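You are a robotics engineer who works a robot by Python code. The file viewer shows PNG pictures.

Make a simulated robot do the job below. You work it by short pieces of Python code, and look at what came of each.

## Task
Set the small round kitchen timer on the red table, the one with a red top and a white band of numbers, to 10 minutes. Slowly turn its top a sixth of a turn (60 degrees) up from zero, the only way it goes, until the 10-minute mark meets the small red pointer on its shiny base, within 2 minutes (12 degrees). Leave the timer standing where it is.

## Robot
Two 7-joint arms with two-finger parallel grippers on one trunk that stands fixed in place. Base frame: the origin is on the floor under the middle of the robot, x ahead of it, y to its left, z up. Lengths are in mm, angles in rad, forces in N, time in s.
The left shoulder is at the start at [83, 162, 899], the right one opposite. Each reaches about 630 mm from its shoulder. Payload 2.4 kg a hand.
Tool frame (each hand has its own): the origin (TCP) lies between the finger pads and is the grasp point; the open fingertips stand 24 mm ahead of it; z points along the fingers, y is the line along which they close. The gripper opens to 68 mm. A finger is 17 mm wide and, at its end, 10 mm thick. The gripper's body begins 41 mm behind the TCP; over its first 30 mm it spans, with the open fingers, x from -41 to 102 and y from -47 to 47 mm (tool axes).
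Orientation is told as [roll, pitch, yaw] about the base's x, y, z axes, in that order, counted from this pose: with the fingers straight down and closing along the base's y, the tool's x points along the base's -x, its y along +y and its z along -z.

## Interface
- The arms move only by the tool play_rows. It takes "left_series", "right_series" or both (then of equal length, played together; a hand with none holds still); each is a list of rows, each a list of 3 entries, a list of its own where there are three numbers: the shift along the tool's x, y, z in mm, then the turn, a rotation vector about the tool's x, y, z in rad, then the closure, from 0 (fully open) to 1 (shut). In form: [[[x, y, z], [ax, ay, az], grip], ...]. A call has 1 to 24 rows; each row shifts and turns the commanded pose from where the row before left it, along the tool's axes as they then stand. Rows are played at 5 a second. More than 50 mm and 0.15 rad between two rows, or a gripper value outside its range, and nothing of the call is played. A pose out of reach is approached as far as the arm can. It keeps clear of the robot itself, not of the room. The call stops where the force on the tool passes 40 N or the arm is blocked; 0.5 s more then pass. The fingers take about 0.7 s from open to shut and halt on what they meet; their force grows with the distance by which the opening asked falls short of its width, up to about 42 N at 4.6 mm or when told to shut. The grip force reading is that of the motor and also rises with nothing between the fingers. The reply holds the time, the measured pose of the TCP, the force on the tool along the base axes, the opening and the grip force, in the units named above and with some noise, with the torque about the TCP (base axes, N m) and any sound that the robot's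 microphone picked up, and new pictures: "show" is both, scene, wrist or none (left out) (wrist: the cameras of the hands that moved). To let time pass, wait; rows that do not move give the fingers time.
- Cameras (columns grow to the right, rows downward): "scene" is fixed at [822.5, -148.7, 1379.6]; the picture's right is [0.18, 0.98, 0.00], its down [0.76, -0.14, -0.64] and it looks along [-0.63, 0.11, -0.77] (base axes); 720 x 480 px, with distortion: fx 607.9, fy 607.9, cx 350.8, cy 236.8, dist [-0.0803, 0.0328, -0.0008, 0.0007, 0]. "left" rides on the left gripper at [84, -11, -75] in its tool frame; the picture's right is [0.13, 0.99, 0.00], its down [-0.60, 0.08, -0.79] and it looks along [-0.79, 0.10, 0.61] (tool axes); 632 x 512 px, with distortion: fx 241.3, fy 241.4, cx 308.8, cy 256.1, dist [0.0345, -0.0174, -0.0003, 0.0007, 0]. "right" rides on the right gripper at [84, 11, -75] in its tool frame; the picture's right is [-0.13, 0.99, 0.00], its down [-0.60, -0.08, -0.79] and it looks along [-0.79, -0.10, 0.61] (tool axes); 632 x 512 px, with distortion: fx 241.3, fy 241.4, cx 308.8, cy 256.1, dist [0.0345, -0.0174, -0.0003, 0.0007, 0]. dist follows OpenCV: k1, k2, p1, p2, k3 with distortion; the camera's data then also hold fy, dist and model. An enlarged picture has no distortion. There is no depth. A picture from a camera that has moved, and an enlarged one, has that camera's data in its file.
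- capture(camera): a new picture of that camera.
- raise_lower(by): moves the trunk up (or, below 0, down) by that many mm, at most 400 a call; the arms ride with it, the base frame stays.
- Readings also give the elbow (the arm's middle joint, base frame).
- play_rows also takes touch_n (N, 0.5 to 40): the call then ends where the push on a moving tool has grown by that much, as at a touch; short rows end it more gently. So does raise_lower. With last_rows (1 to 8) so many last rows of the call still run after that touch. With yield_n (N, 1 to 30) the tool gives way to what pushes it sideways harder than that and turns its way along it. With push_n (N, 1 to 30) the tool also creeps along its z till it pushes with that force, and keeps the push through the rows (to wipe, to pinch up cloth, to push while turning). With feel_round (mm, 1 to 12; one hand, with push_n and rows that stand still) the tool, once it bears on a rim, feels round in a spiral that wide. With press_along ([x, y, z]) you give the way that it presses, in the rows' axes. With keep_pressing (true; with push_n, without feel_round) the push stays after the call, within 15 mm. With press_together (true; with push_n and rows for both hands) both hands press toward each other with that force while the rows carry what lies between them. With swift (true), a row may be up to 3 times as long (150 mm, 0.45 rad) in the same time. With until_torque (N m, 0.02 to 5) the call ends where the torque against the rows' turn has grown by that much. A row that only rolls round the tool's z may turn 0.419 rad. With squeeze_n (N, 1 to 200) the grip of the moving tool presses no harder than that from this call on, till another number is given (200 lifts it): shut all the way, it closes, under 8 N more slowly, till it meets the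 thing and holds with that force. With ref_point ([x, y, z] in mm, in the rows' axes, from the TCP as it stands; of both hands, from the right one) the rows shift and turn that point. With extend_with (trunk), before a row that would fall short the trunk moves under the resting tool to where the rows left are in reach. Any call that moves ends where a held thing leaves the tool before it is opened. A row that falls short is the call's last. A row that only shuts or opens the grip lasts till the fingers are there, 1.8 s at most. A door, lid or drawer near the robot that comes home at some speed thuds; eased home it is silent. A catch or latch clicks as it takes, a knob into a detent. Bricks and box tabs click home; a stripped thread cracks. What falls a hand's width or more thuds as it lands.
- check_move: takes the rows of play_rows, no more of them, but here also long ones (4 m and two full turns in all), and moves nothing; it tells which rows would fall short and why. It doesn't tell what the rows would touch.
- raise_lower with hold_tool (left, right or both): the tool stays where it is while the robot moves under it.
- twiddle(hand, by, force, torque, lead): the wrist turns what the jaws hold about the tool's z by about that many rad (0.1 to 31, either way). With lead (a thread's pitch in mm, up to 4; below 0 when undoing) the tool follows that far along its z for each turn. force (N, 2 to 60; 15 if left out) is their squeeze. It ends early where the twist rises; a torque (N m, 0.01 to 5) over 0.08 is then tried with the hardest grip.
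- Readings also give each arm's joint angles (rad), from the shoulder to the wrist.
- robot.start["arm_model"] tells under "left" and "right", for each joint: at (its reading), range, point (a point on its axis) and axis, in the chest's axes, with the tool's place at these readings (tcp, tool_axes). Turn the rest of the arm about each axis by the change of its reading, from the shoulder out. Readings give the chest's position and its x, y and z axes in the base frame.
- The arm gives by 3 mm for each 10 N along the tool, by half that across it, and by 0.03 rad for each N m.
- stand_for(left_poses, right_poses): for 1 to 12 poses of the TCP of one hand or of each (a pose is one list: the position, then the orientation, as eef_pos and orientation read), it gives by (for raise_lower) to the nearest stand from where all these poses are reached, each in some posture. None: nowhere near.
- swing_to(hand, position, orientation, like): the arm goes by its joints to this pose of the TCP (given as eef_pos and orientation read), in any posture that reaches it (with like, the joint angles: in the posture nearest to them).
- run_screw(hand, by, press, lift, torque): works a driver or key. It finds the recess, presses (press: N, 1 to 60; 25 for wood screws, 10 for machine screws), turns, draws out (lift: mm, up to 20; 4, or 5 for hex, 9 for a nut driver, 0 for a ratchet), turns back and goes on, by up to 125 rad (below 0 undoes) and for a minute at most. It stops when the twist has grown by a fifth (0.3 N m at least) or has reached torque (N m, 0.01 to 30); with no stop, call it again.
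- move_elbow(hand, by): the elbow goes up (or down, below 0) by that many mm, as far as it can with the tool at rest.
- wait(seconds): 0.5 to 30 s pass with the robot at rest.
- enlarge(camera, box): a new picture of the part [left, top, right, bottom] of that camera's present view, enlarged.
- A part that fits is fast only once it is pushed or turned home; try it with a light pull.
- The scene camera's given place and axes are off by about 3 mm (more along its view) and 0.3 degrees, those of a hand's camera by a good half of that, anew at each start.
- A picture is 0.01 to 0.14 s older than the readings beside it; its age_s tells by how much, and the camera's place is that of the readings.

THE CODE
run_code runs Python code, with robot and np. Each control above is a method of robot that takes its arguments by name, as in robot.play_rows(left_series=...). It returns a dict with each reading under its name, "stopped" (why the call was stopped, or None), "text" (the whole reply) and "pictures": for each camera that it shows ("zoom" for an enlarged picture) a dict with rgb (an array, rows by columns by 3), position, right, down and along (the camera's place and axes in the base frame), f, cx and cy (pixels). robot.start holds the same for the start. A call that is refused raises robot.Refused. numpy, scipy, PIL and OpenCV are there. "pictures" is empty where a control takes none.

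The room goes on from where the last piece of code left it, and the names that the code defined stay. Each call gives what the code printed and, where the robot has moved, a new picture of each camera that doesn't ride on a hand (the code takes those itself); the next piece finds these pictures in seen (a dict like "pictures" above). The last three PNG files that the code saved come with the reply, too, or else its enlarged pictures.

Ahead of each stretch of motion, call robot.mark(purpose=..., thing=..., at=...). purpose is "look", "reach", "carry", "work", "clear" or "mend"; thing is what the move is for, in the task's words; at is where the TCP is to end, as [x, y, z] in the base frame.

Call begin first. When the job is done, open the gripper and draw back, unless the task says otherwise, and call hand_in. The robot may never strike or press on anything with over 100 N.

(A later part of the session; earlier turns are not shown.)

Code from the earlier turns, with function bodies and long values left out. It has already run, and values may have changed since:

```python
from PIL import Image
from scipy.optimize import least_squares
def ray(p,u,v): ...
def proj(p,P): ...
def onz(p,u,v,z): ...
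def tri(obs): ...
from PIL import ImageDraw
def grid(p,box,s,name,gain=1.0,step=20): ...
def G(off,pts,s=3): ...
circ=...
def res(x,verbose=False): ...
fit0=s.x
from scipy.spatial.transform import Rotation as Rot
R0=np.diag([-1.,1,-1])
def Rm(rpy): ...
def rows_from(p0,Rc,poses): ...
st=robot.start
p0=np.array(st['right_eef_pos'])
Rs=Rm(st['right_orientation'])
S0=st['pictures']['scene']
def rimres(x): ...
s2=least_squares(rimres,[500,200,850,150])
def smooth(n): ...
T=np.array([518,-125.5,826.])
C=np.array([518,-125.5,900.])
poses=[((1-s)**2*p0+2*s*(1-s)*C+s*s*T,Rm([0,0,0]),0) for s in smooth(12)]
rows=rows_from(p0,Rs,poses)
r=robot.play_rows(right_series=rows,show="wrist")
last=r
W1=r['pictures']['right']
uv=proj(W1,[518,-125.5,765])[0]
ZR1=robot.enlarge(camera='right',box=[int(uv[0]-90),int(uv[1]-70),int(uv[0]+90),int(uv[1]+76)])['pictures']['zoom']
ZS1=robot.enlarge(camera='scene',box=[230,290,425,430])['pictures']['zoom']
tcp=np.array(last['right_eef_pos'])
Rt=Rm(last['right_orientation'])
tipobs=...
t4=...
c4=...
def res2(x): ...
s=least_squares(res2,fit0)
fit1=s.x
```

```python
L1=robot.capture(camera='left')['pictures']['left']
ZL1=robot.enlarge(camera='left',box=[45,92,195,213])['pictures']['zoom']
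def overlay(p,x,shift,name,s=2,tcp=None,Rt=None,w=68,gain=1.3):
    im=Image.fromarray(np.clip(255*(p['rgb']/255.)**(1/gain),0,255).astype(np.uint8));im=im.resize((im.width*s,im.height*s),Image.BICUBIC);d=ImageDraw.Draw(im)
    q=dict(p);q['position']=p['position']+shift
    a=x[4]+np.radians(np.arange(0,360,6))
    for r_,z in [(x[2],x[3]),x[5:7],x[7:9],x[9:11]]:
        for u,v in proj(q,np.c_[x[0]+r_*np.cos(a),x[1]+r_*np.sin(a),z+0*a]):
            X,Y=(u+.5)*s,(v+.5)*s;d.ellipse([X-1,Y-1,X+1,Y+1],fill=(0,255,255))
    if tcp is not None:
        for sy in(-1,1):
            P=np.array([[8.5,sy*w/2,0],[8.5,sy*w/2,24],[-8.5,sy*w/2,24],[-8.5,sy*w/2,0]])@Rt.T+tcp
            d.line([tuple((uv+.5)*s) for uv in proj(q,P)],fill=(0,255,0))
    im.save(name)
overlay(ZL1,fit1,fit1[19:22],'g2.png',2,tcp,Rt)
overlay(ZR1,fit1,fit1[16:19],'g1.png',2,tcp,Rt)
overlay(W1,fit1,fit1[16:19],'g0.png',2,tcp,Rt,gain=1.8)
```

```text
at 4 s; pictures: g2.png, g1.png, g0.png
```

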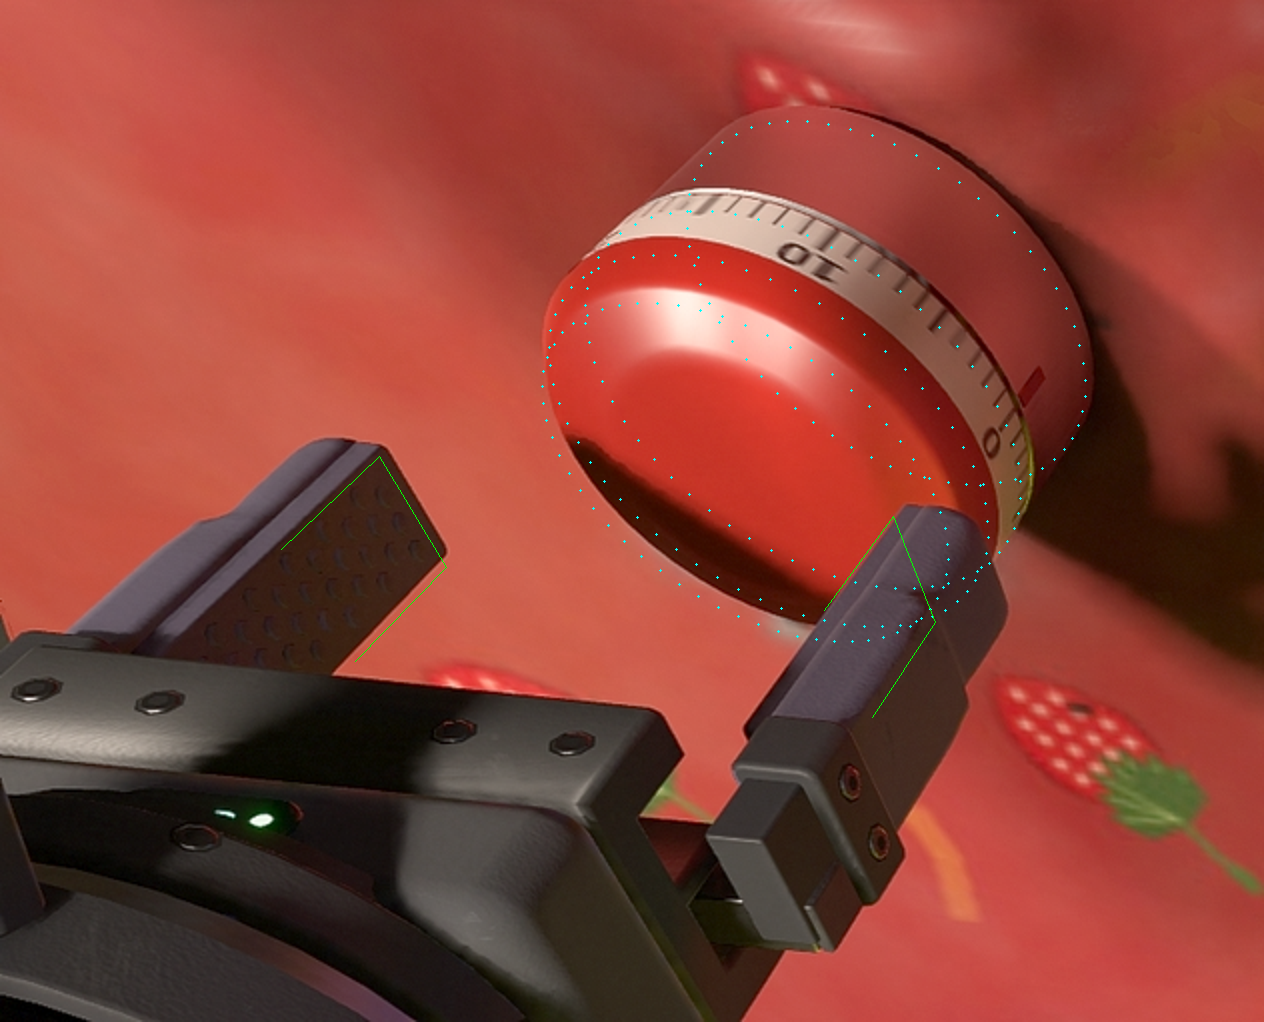

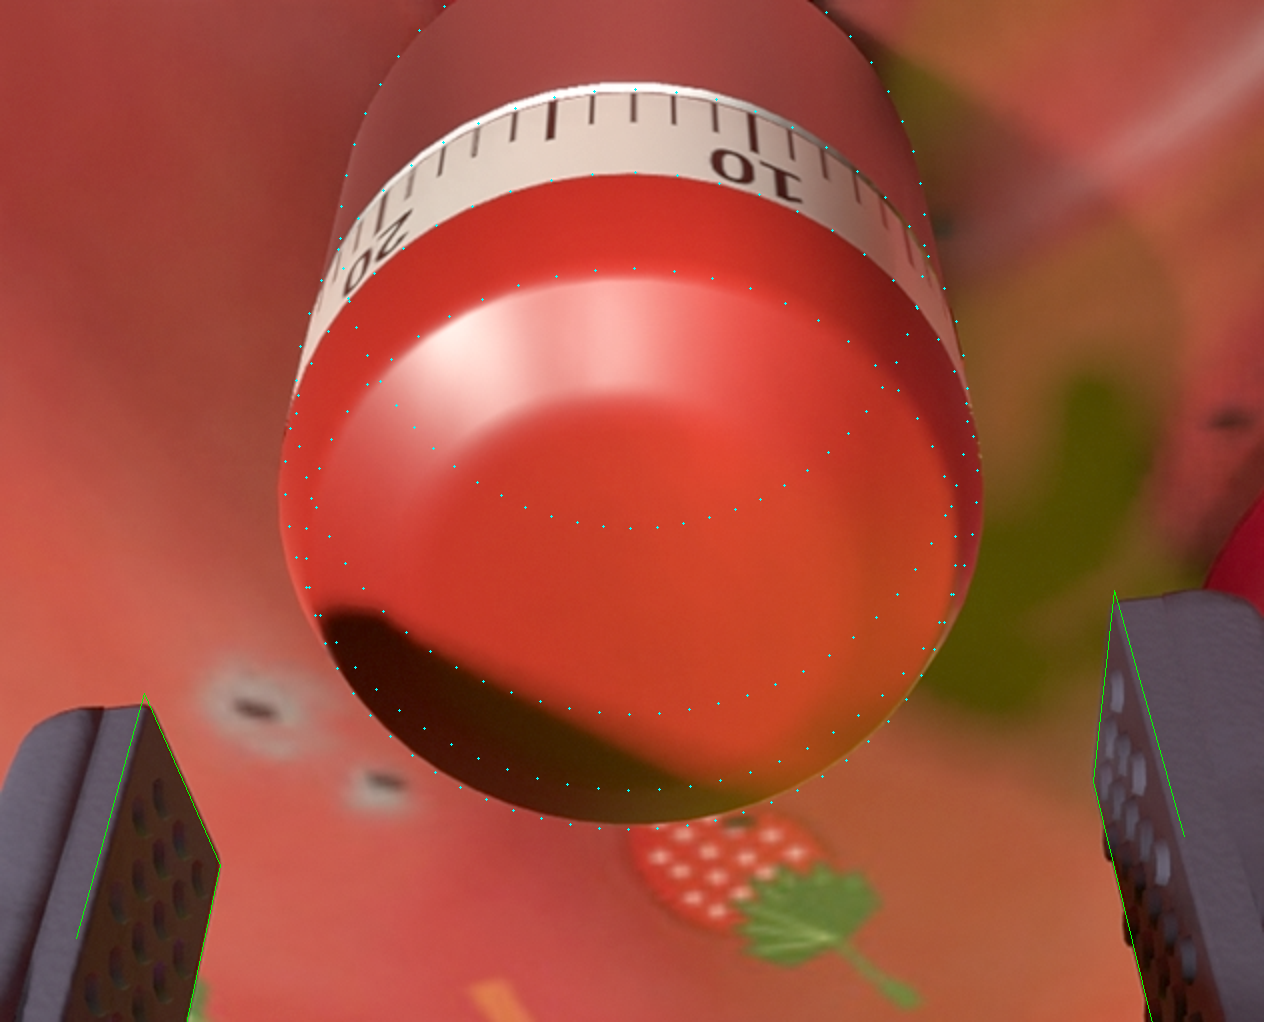

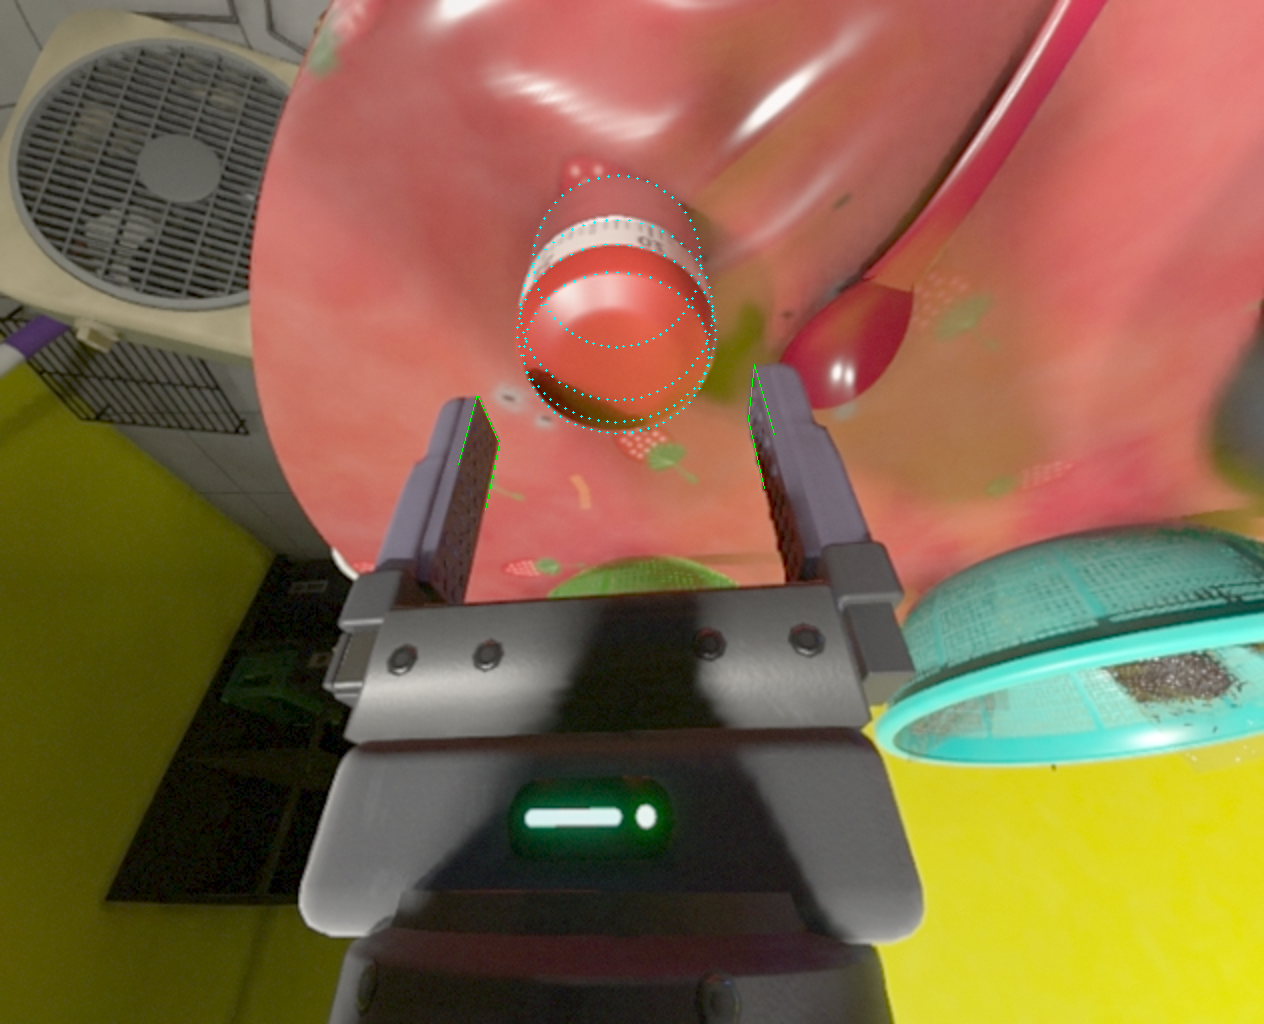

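```python
T=np.array([520.8,-125.4,785.3])
n=8
poses=[]
for k,s_ in enumerate(smooth(n)):
    h=min(1,(k+1)/3)
    poses.append((np.r_[tcp[:2]+(T[:2]-tcp[:2])*h,tcp[2]+(T[2]-tcp[2])*s_],Rt,0))
robot.mark(purpose="reach",thing="kitchen timer's red top",at=list(T))
r=robot.play_rows(right_series=rows_from(tcp,Rt,poses),touch_n=5,show="wrist");print(r['text']);last=r
tcp=np.array(last['right_eef_pos']);Rt=Rm(last['right_orientation'])
W2=r['pictures']['right']
ZR2=robot.enlarge(camera='right',box=[199,100,419,278])['pictures']['zoom']
overlay(ZR2,fit1,fit1[16:19],'g1.png',2,tcp,Rt)
ZS2=robot.enlarge(camera='scene',box=[247,330,397,430])['pictures']['zoom']
overlay(ZS2,fit1,fit1[13:16],'g0.png',2,tcp,Rt)
ZL2=robot.enlarge(camera='left',box=[85,92,195,181])['pictures']['zoom']
overlay(ZL2,fit1,fit1[19:22],'g2.png',2,tcp,Rt)
```

```text
t: 5.9
left_eef_pos: [410.4, 89.3, 1010.4]
left_orientation: [0.001, 0.002, 0.001]
left_ft_force: [-0.5, 0.0, -0.4]
left_torque: [0.01, 0.02, -0.01]
left_gripper_width: 67.8
left_grasp_force: 0.0
left_joint angles: [2.669, 0.284, -1.822, 0.974, -0.894, 2.011, -2.4]
left_elbow: [245.2, 205.5, 1070.2]
right_eef_pos: [519.0, -125.4, 784.7]
right_orientation: [0.001, 0.002, -0.002]
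right_ft_force: [0.1, 0.4, -0.1]
right_torque: [-0.02, -0.01, 0.0]
right_gripper_width: 68.0
right_grasp_force: 0.1
right_joint angles: [2.157, 0.316, -2.035, 0.927, -1.11, 1.48, -2.621]
right_elbow: [309.8, -213.4, 962.8]
right joints allow a turn about the tool's z of: [5.76, -0.349]
trunk travel left (down, up): [-116.0, 733.0]
chest position: [69.5, 0.1, 902.3]
chest axes: [[0.9639, 0.0, -0.2661], [0.0, 1.0, 0.0002], [0.2661, -0.0002, 0.9639]]
at 6 s; pictures: scene, g1.png, g0.png, g2.png
```

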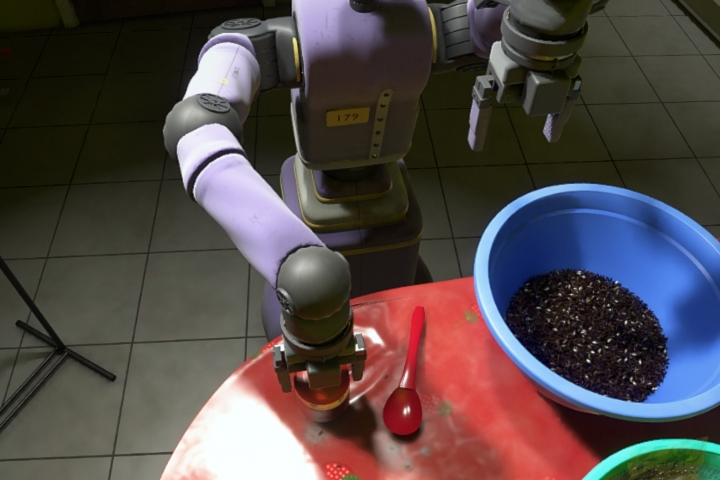

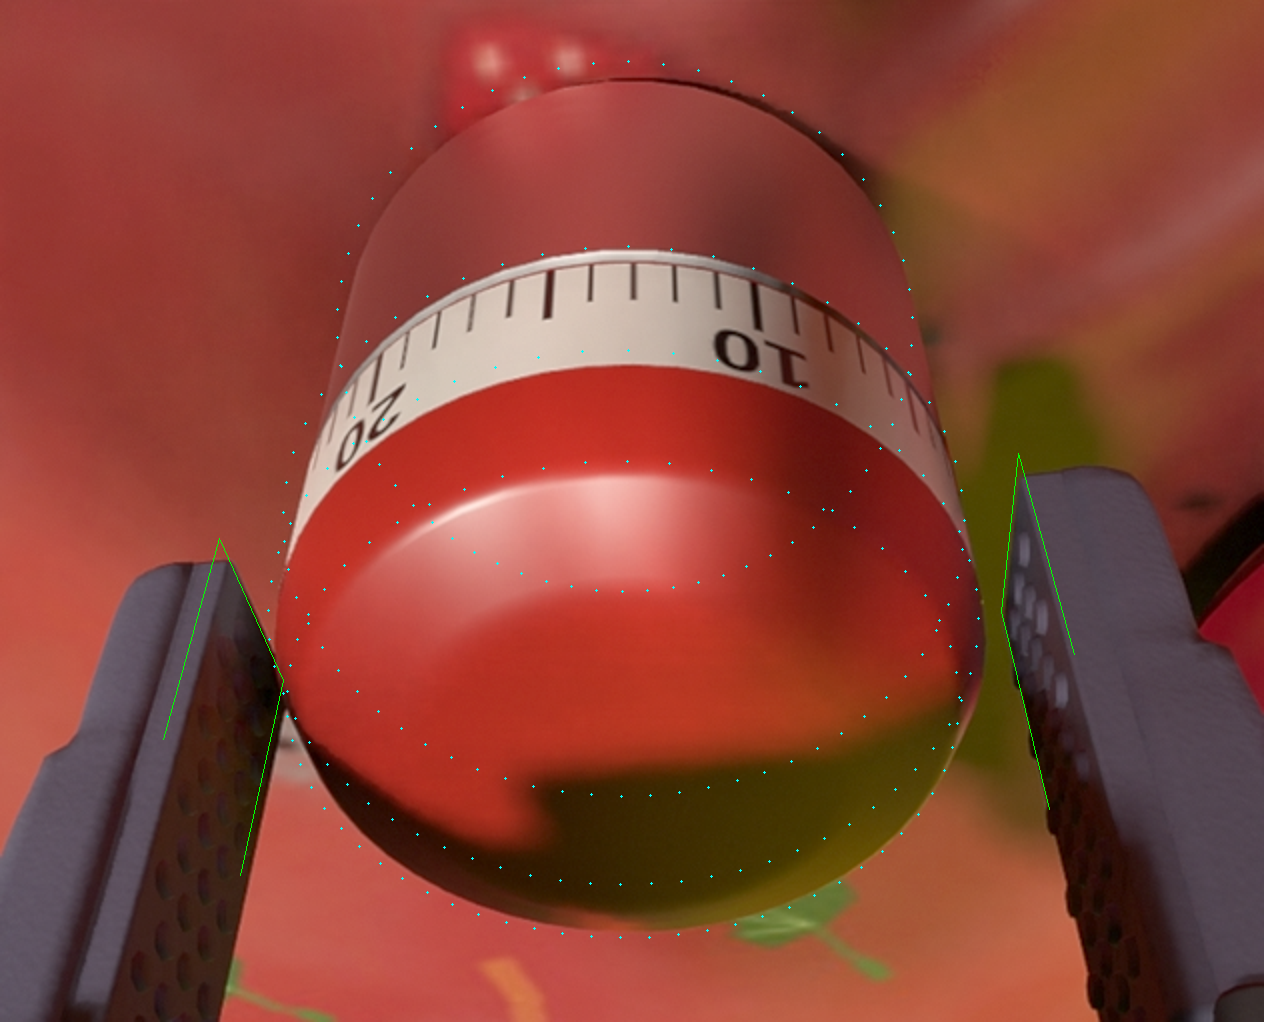

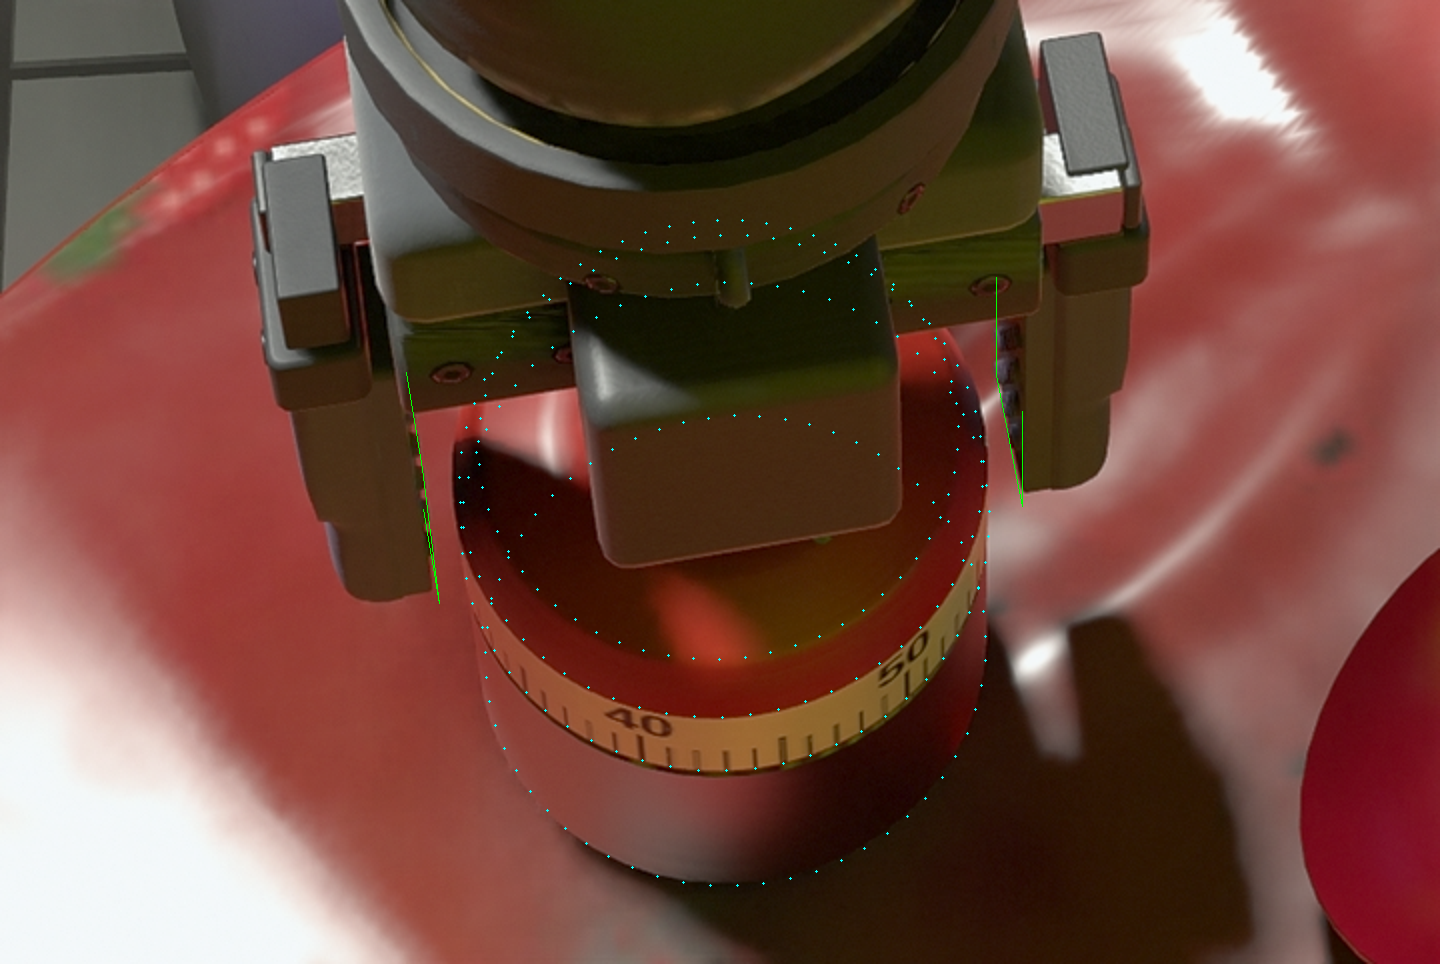

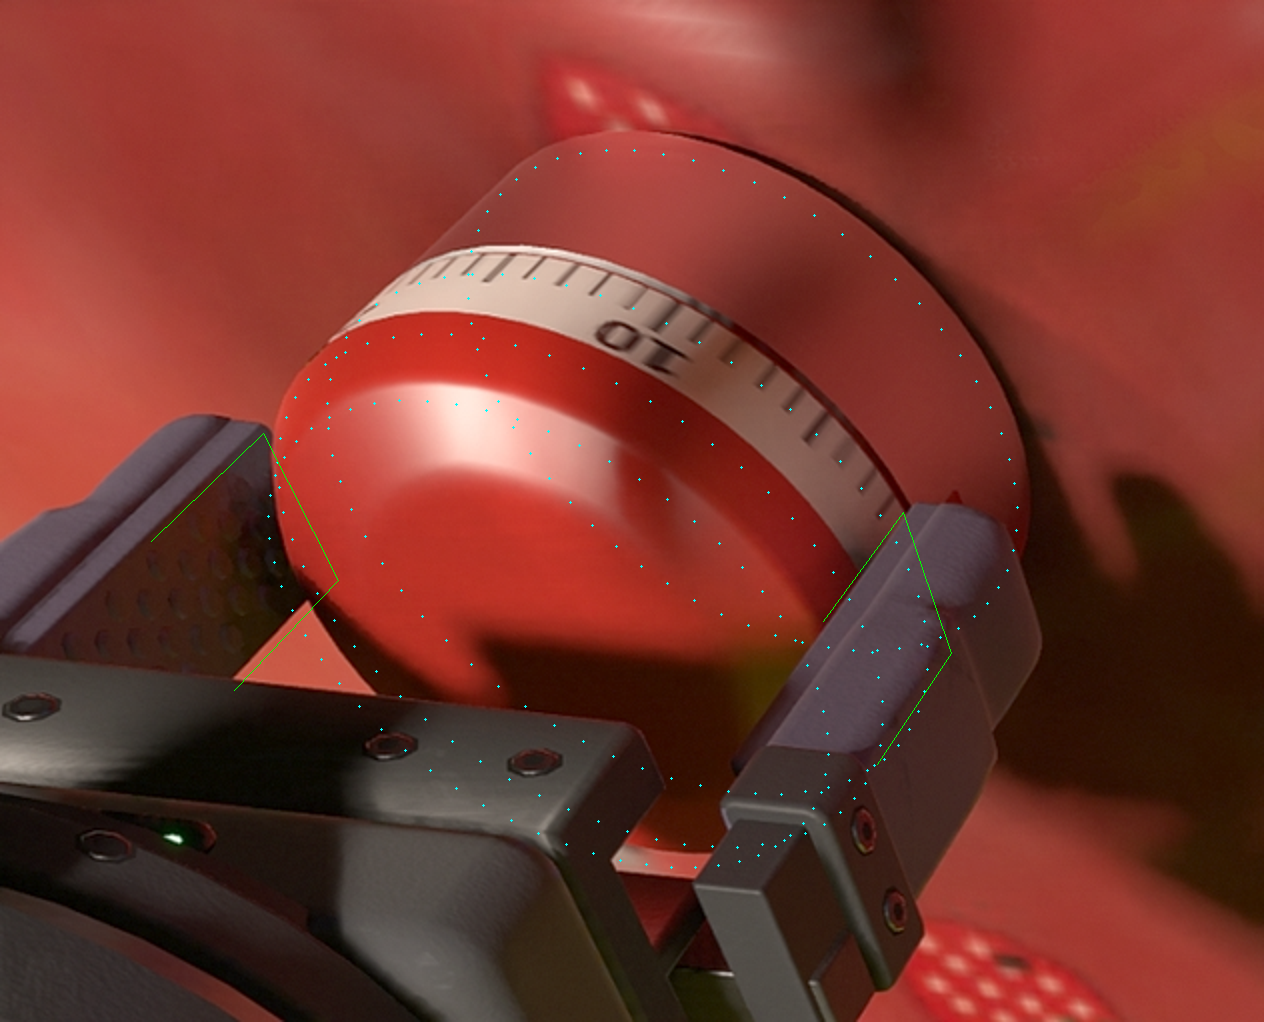

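```python
def brief(r):
    print({k:r[k] for k in r if k.startswith('right') and 'elbow' not in k or k in('t','stopped')}); print([l for l in r['text'].split('\n') if not l.startswith(('left','right_','chest','trunk','t:'))])
r=robot.play_rows(right_series=[[[-1.5,0,0],[0,0,0],0.03],[[0,0,0],[0,0,0],1]],squeeze_n=30);brief(r);last=r
if r['stopped'] is None and 54<r['right_gripper_width']<64:
    robot.mark(purpose="work",thing="kitchen timer's red top",at=list(r['right_eef_pos']))
    still=[[0,0,0],[0,0,0],1]
    rows=[still]*3+[[[0,0,0],[0,0,float(np.radians(3))],1]]*7
    r=robot.play_rows(right_series=rows,push_n=12,keep_pressing=True);brief(r);last=r
tcp=np.array(last['right_eef_pos']);Rt=Rm(last['right_orientation'])
ZR3=robot.enlarge(camera='right',box=[199,100,419,278])['pictures']['zoom']
grid(ZR3,(0,0,632,511),2,'g1.png',1.3,step=100)
ZL3=robot.enlarge(camera='left',box=[85,92,195,181])['pictures']['zoom']
grid(ZL3,(0,0,632,511),2,'g2.png',1.3,step=100)
```

```text
{'stopped': None, 't': 7.3, 'right_eef_pos': [521.3, -124.0, 784.3], 'right_orientation': [0.003, -0.003, -0.001], 'right_ft_force': [1.7, 0.5, 2.1], 'right_torque': [0.04, -0.02, 0.01], 'right_gripper_width': 60.9, 'right_grasp_force': 25.4, 'right_joint angles': [2.154, 0.309, -2.032, 0.911, -1.112, 1.48, -2.63], "right joints allow a turn about the tool's z of": [5.76, -0.349]}
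["right joints allow a turn about the tool's z of: [5.76, -0.349]"]
{'stopped': None, 't': 9.7, 'right_eef_pos': [521.4, -123.6, 784.2], 'right_orientation': [0.003, -0.002, -0.359], 'right_ft_force': [0.2, 0.7, 12.9], 'right_still pressing with': 12, 'right_torque': [-0.01, 0.04, 0.03], 'right_gripper_width': 60.9, 'right_grasp_force': 25.1, 'right_joint angles': [2.154, 0.298, -2.049, 0.894, -1.098, 1.475, -2.283], "right joints allow a turn about the tool's z of": [5.411, -0.698]}
["right joints allow a turn about the tool's z of: [5.411, -0.698]"]
at 10 s; pictures: scene, g1.png, g2.png
```

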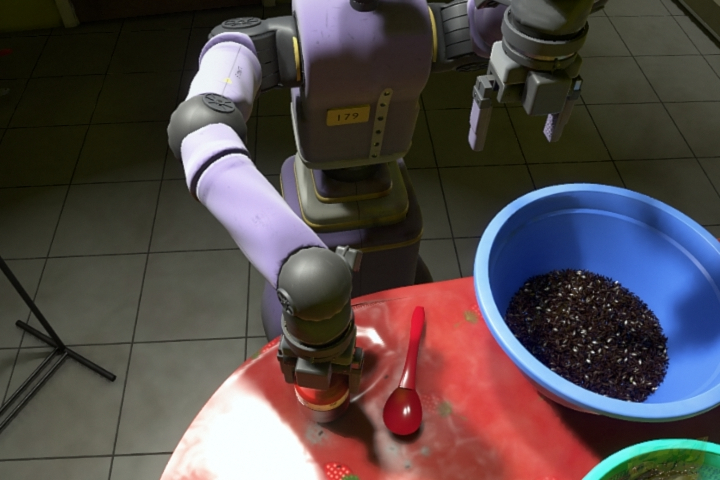

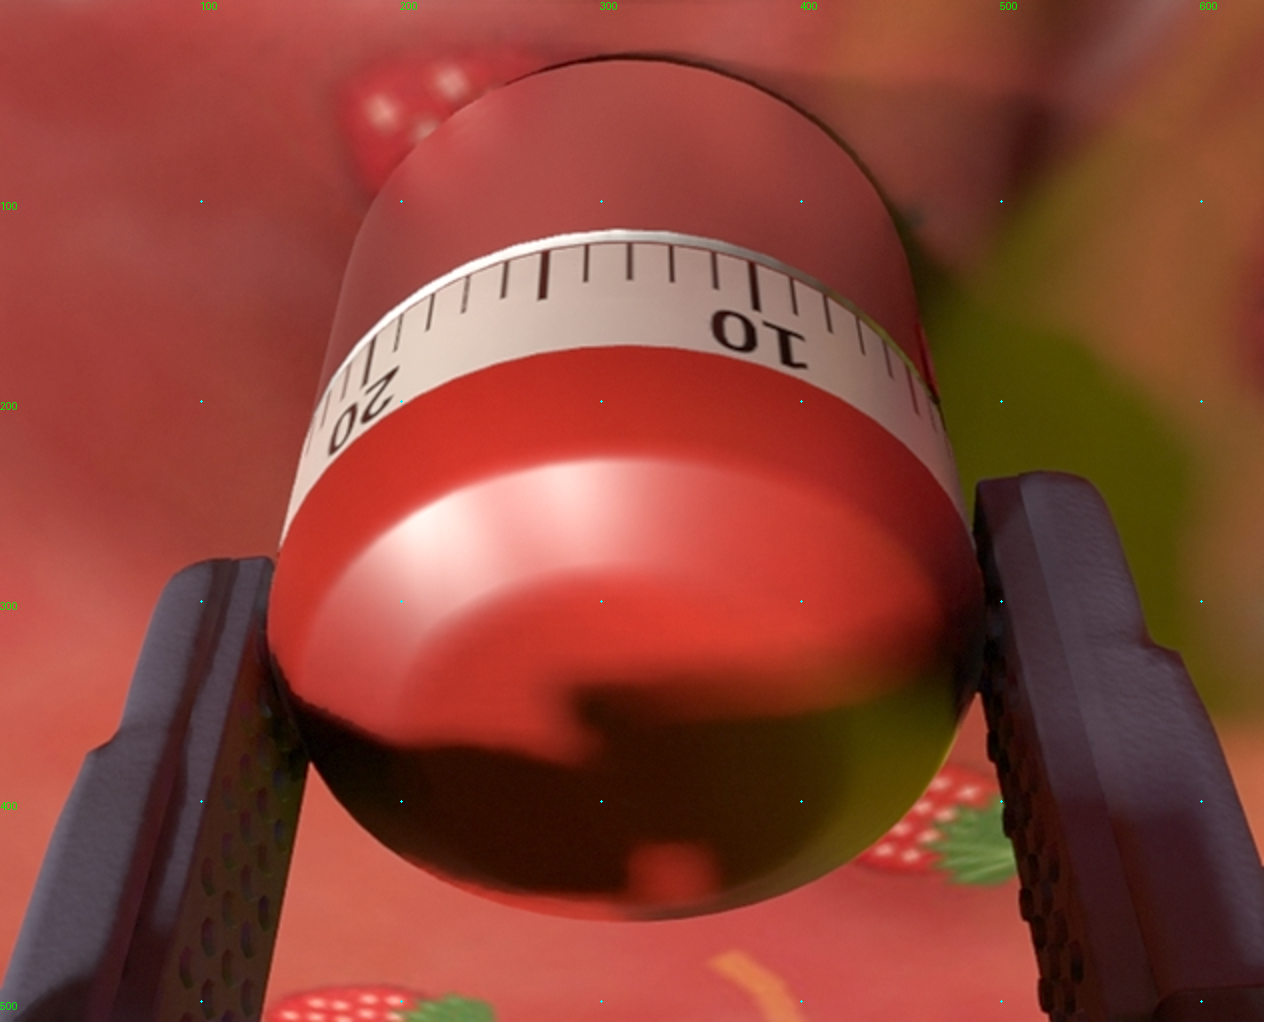

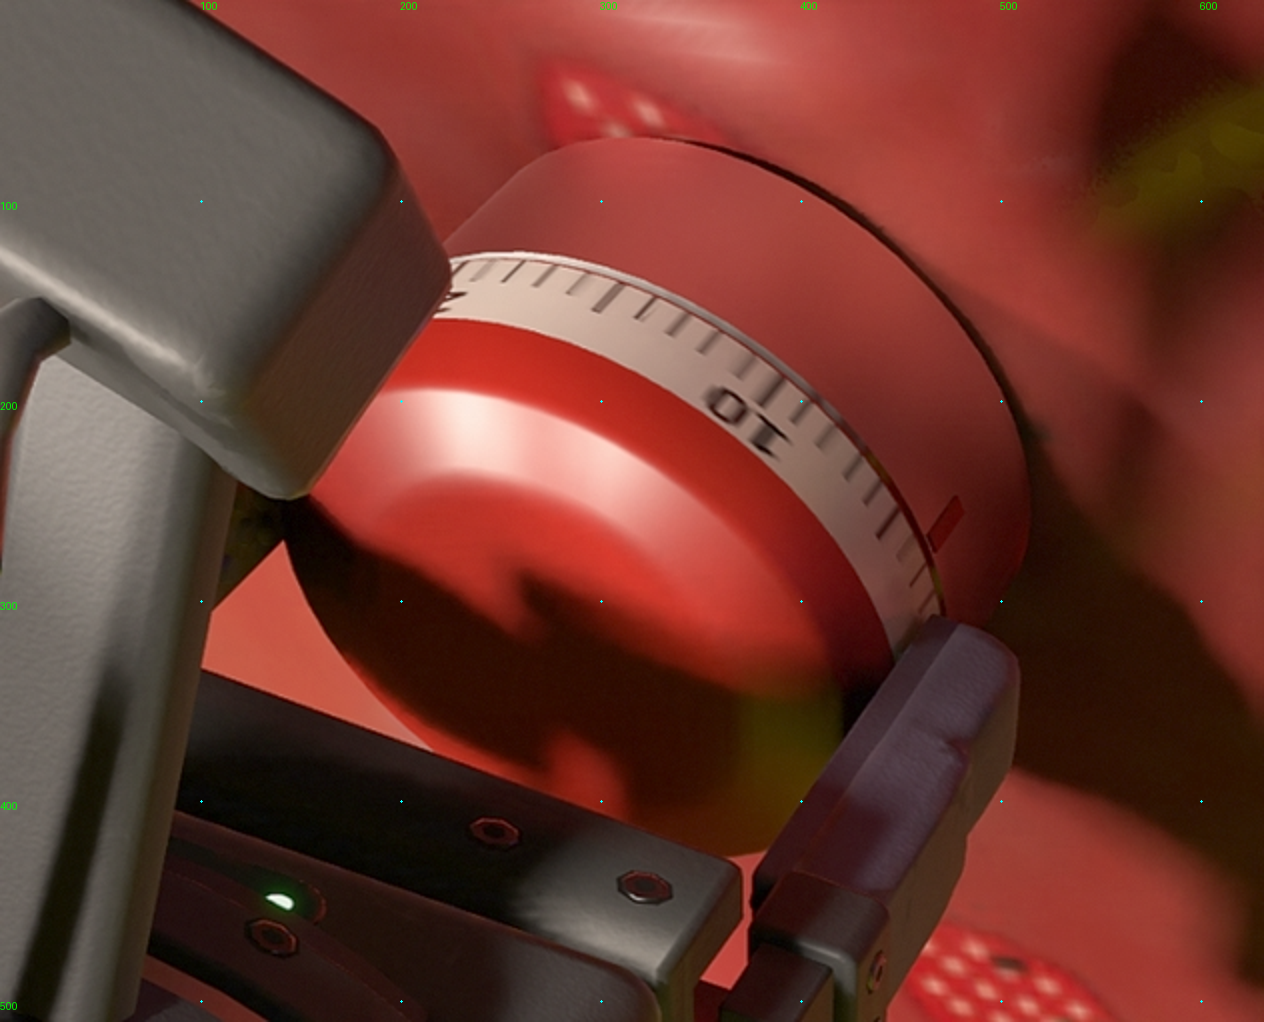

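```python
rows=[[[0,0,0],[0,0,float(np.radians(39.8/13))],1]]*13
r=robot.play_rows(right_series=rows,push_n=12,keep_pressing=True);brief(r);last=r
ZR4=robot.enlarge(camera='right',box=[199,100,419,278])['pictures']['zoom']
grid(ZR4,(0,0,632,511),2,'g1.png',1.3,step=100)
```

```text
{'stopped': None, 't': 12.7, 'right_eef_pos': [521.2, -124.3, 784.4], 'right_orientation': [0.001, 0.0, -1.053], 'right_ft_force': [1.6, 0.7, 11.7], 'right_still pressing with': 12, 'right_torque': [-0.02, 0.01, 0.01], 'right_gripper_width': 60.9, 'right_grasp_force': 25.1, 'right_joint angles': [2.171, 0.291, -2.091, 0.901, -1.061, 1.459, -1.592], "right joints allow a turn about the tool's z of": [4.712, -1.396]}
["right joints allow a turn about the tool's z of: [4.712, -1.396]"]
at 13 s; pictures: scene, g1.png
```

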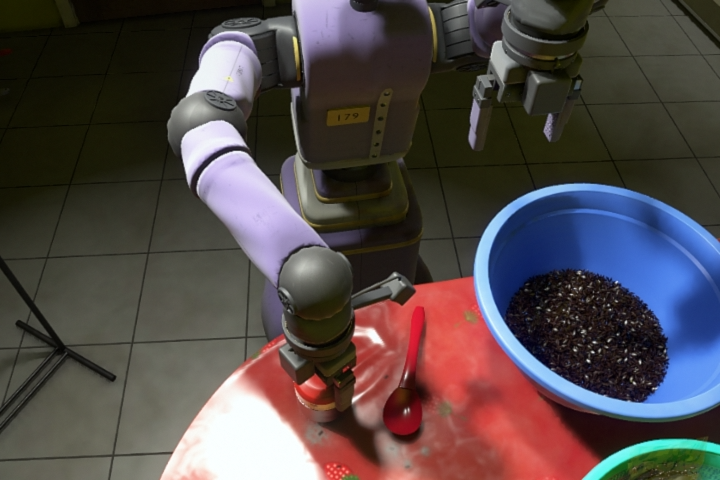

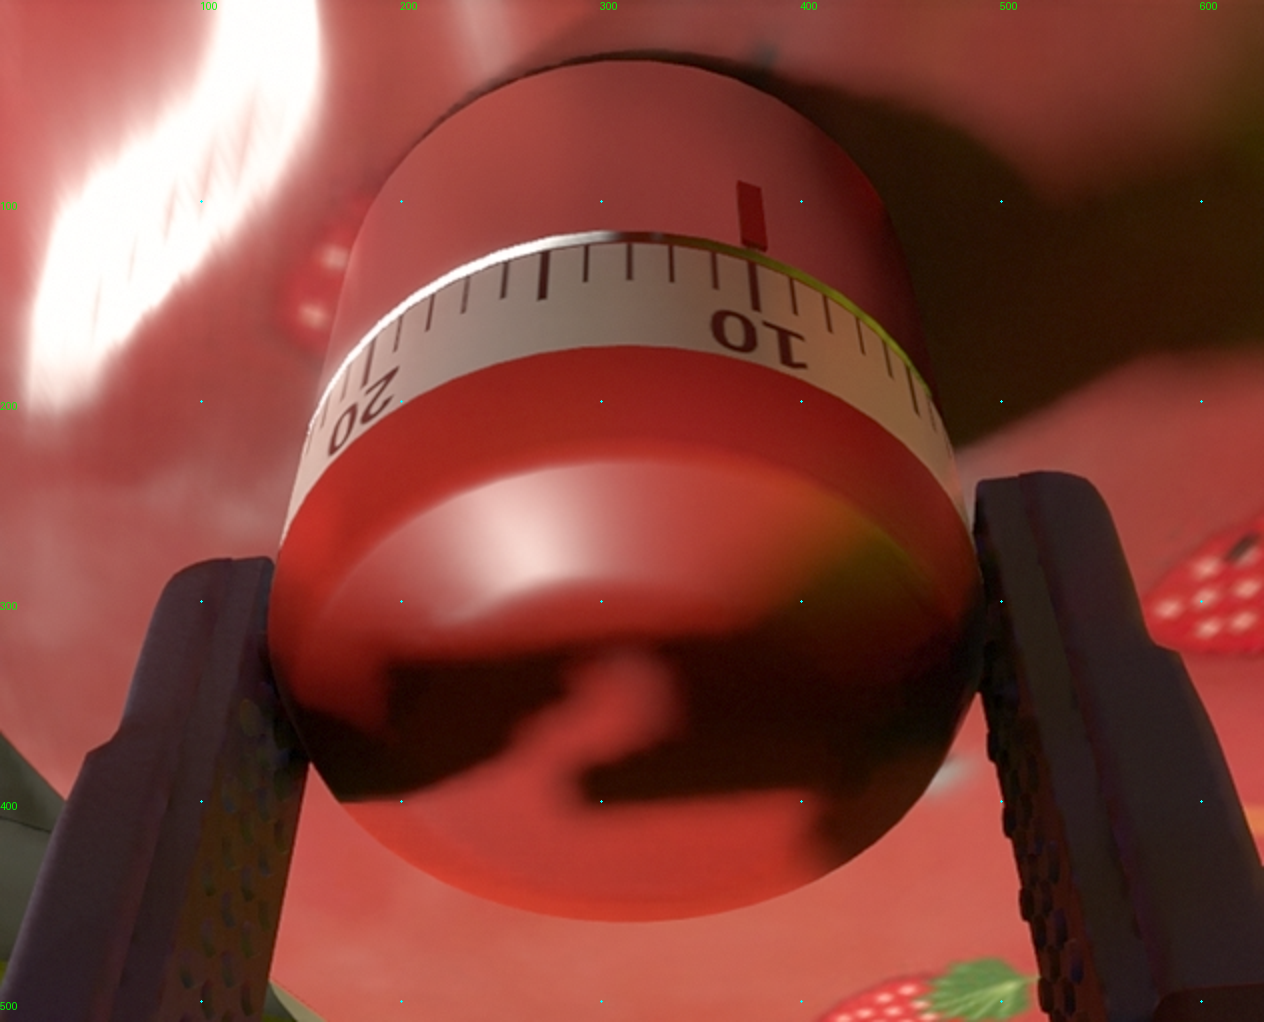

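```python
tcp=np.array(last['right_eef_pos'])
robot.mark(purpose="clear",thing="kitchen timer",at=list(tcp+[0,0,100]))
r=robot.play_rows(right_series=[[[0,0,0],[0,0,0],0]]);brief(r)
if r['right_gripper_width']>66:
    d=np.diff(np.r_[0,smooth(8)])*100
    r=robot.play_rows(right_series=[[[0,0,-float(k)],[0,0,0],0] for k in d],show='wrist');brief(r);last=r
    W5=r['pictures']['right'];Image.fromarray(W5['rgb']).save('w5.png')
    uv=proj(W5,[520,-125,755])[0]
    ZR5=robot.enlarge(camera='right',box=[int(uv[0]-75),int(uv[1]-60),int(uv[0]+75),int(uv[1]+61)])['pictures']['zoom']
    Image.fromarray(ZR5['rgb']).save('zr5.png')
    Z5=robot.enlarge(camera="scene", box=[262,345,382,435])['pictures']['zoom']
    overlay(Z5,fit1,fit1[13:16],'g0.png',1)
```

```text
{'stopped': None, 't': 13.4, 'right_eef_pos': [521.8, -125.1, 779.3], 'right_orientation': [0.003, -0.003, -1.061], 'right_ft_force': [-0.7, 0.2, -0.2], 'right_mean force': [1.02, 0.15, 3.62], 'right_torque': [-0.01, -0.01, 0.03], 'right_gripper_width': 68.2, 'right_grasp_force': 0.1, 'right_joint angles': [2.168, 0.297, -2.094, 0.915, -1.065, 1.445, -1.578], "right joints allow a turn about the tool's z of": [4.712, -1.396]}
["right joints allow a turn about the tool's z of: [4.712, -1.396]"]
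{'stopped': None, 't': 15.5, 'right_eef_pos': [523.0, -124.2, 881.7], 'right_orientation': [0.003, -0.003, -1.061], 'right_ft_force': [-0.9, 0.7, -0.2], 'right_torque': [0.0, 0.0, -0.01], 'right_gripper_width': 68.2, 'right_grasp_force': 0.0, 'right_joint angles': [2.271, 0.119, -2.026, 0.468, -1.03, 1.782, -1.773], "right joints allow a turn about the tool's z of": [4.887, -1.222]}
["right joints allow a turn about the tool's z of: [4.887, -1.222]"]
at 16 s; pictures: scene, w5.png, zr5.png, g0.png
```

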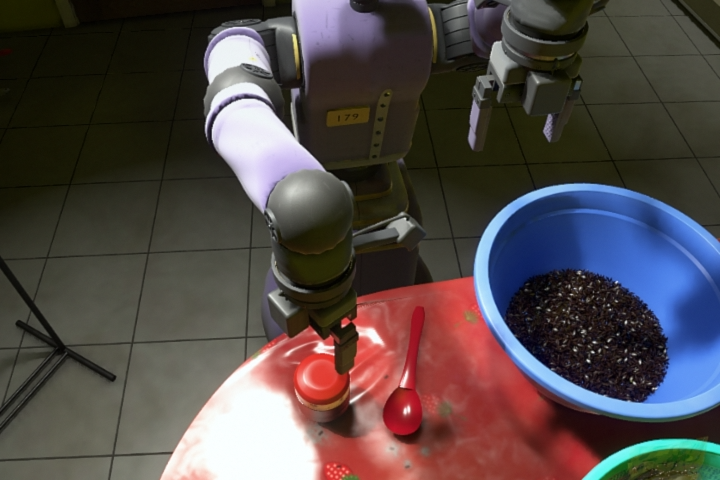

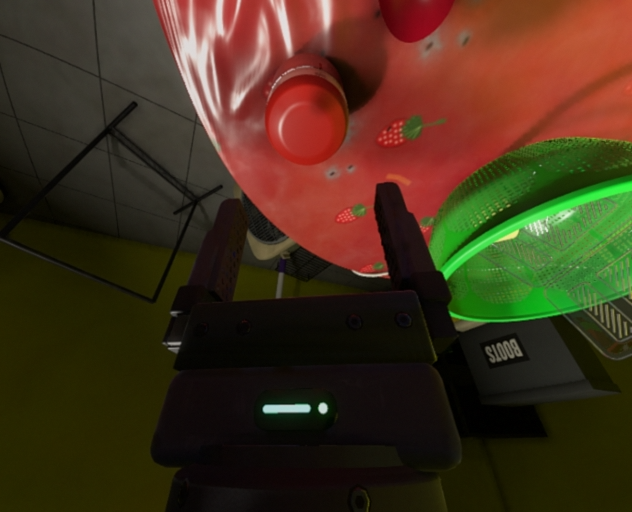

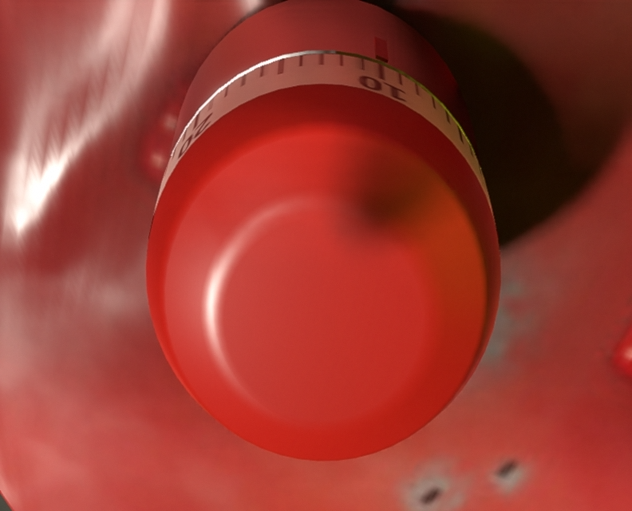

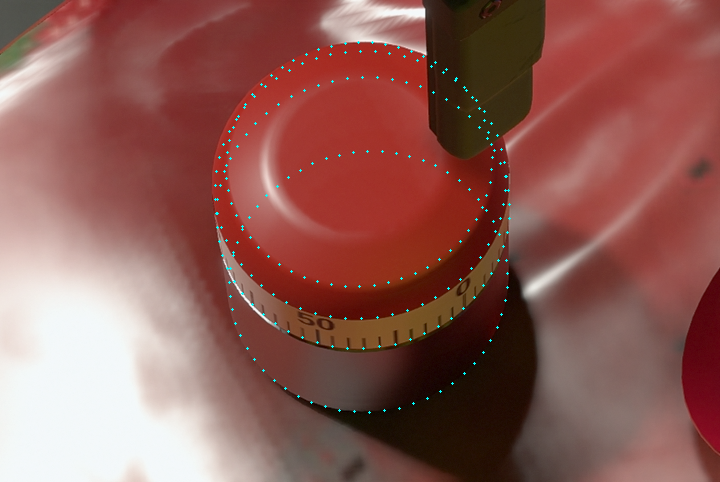

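Request:
hand_in()

```text
Handed in.
```

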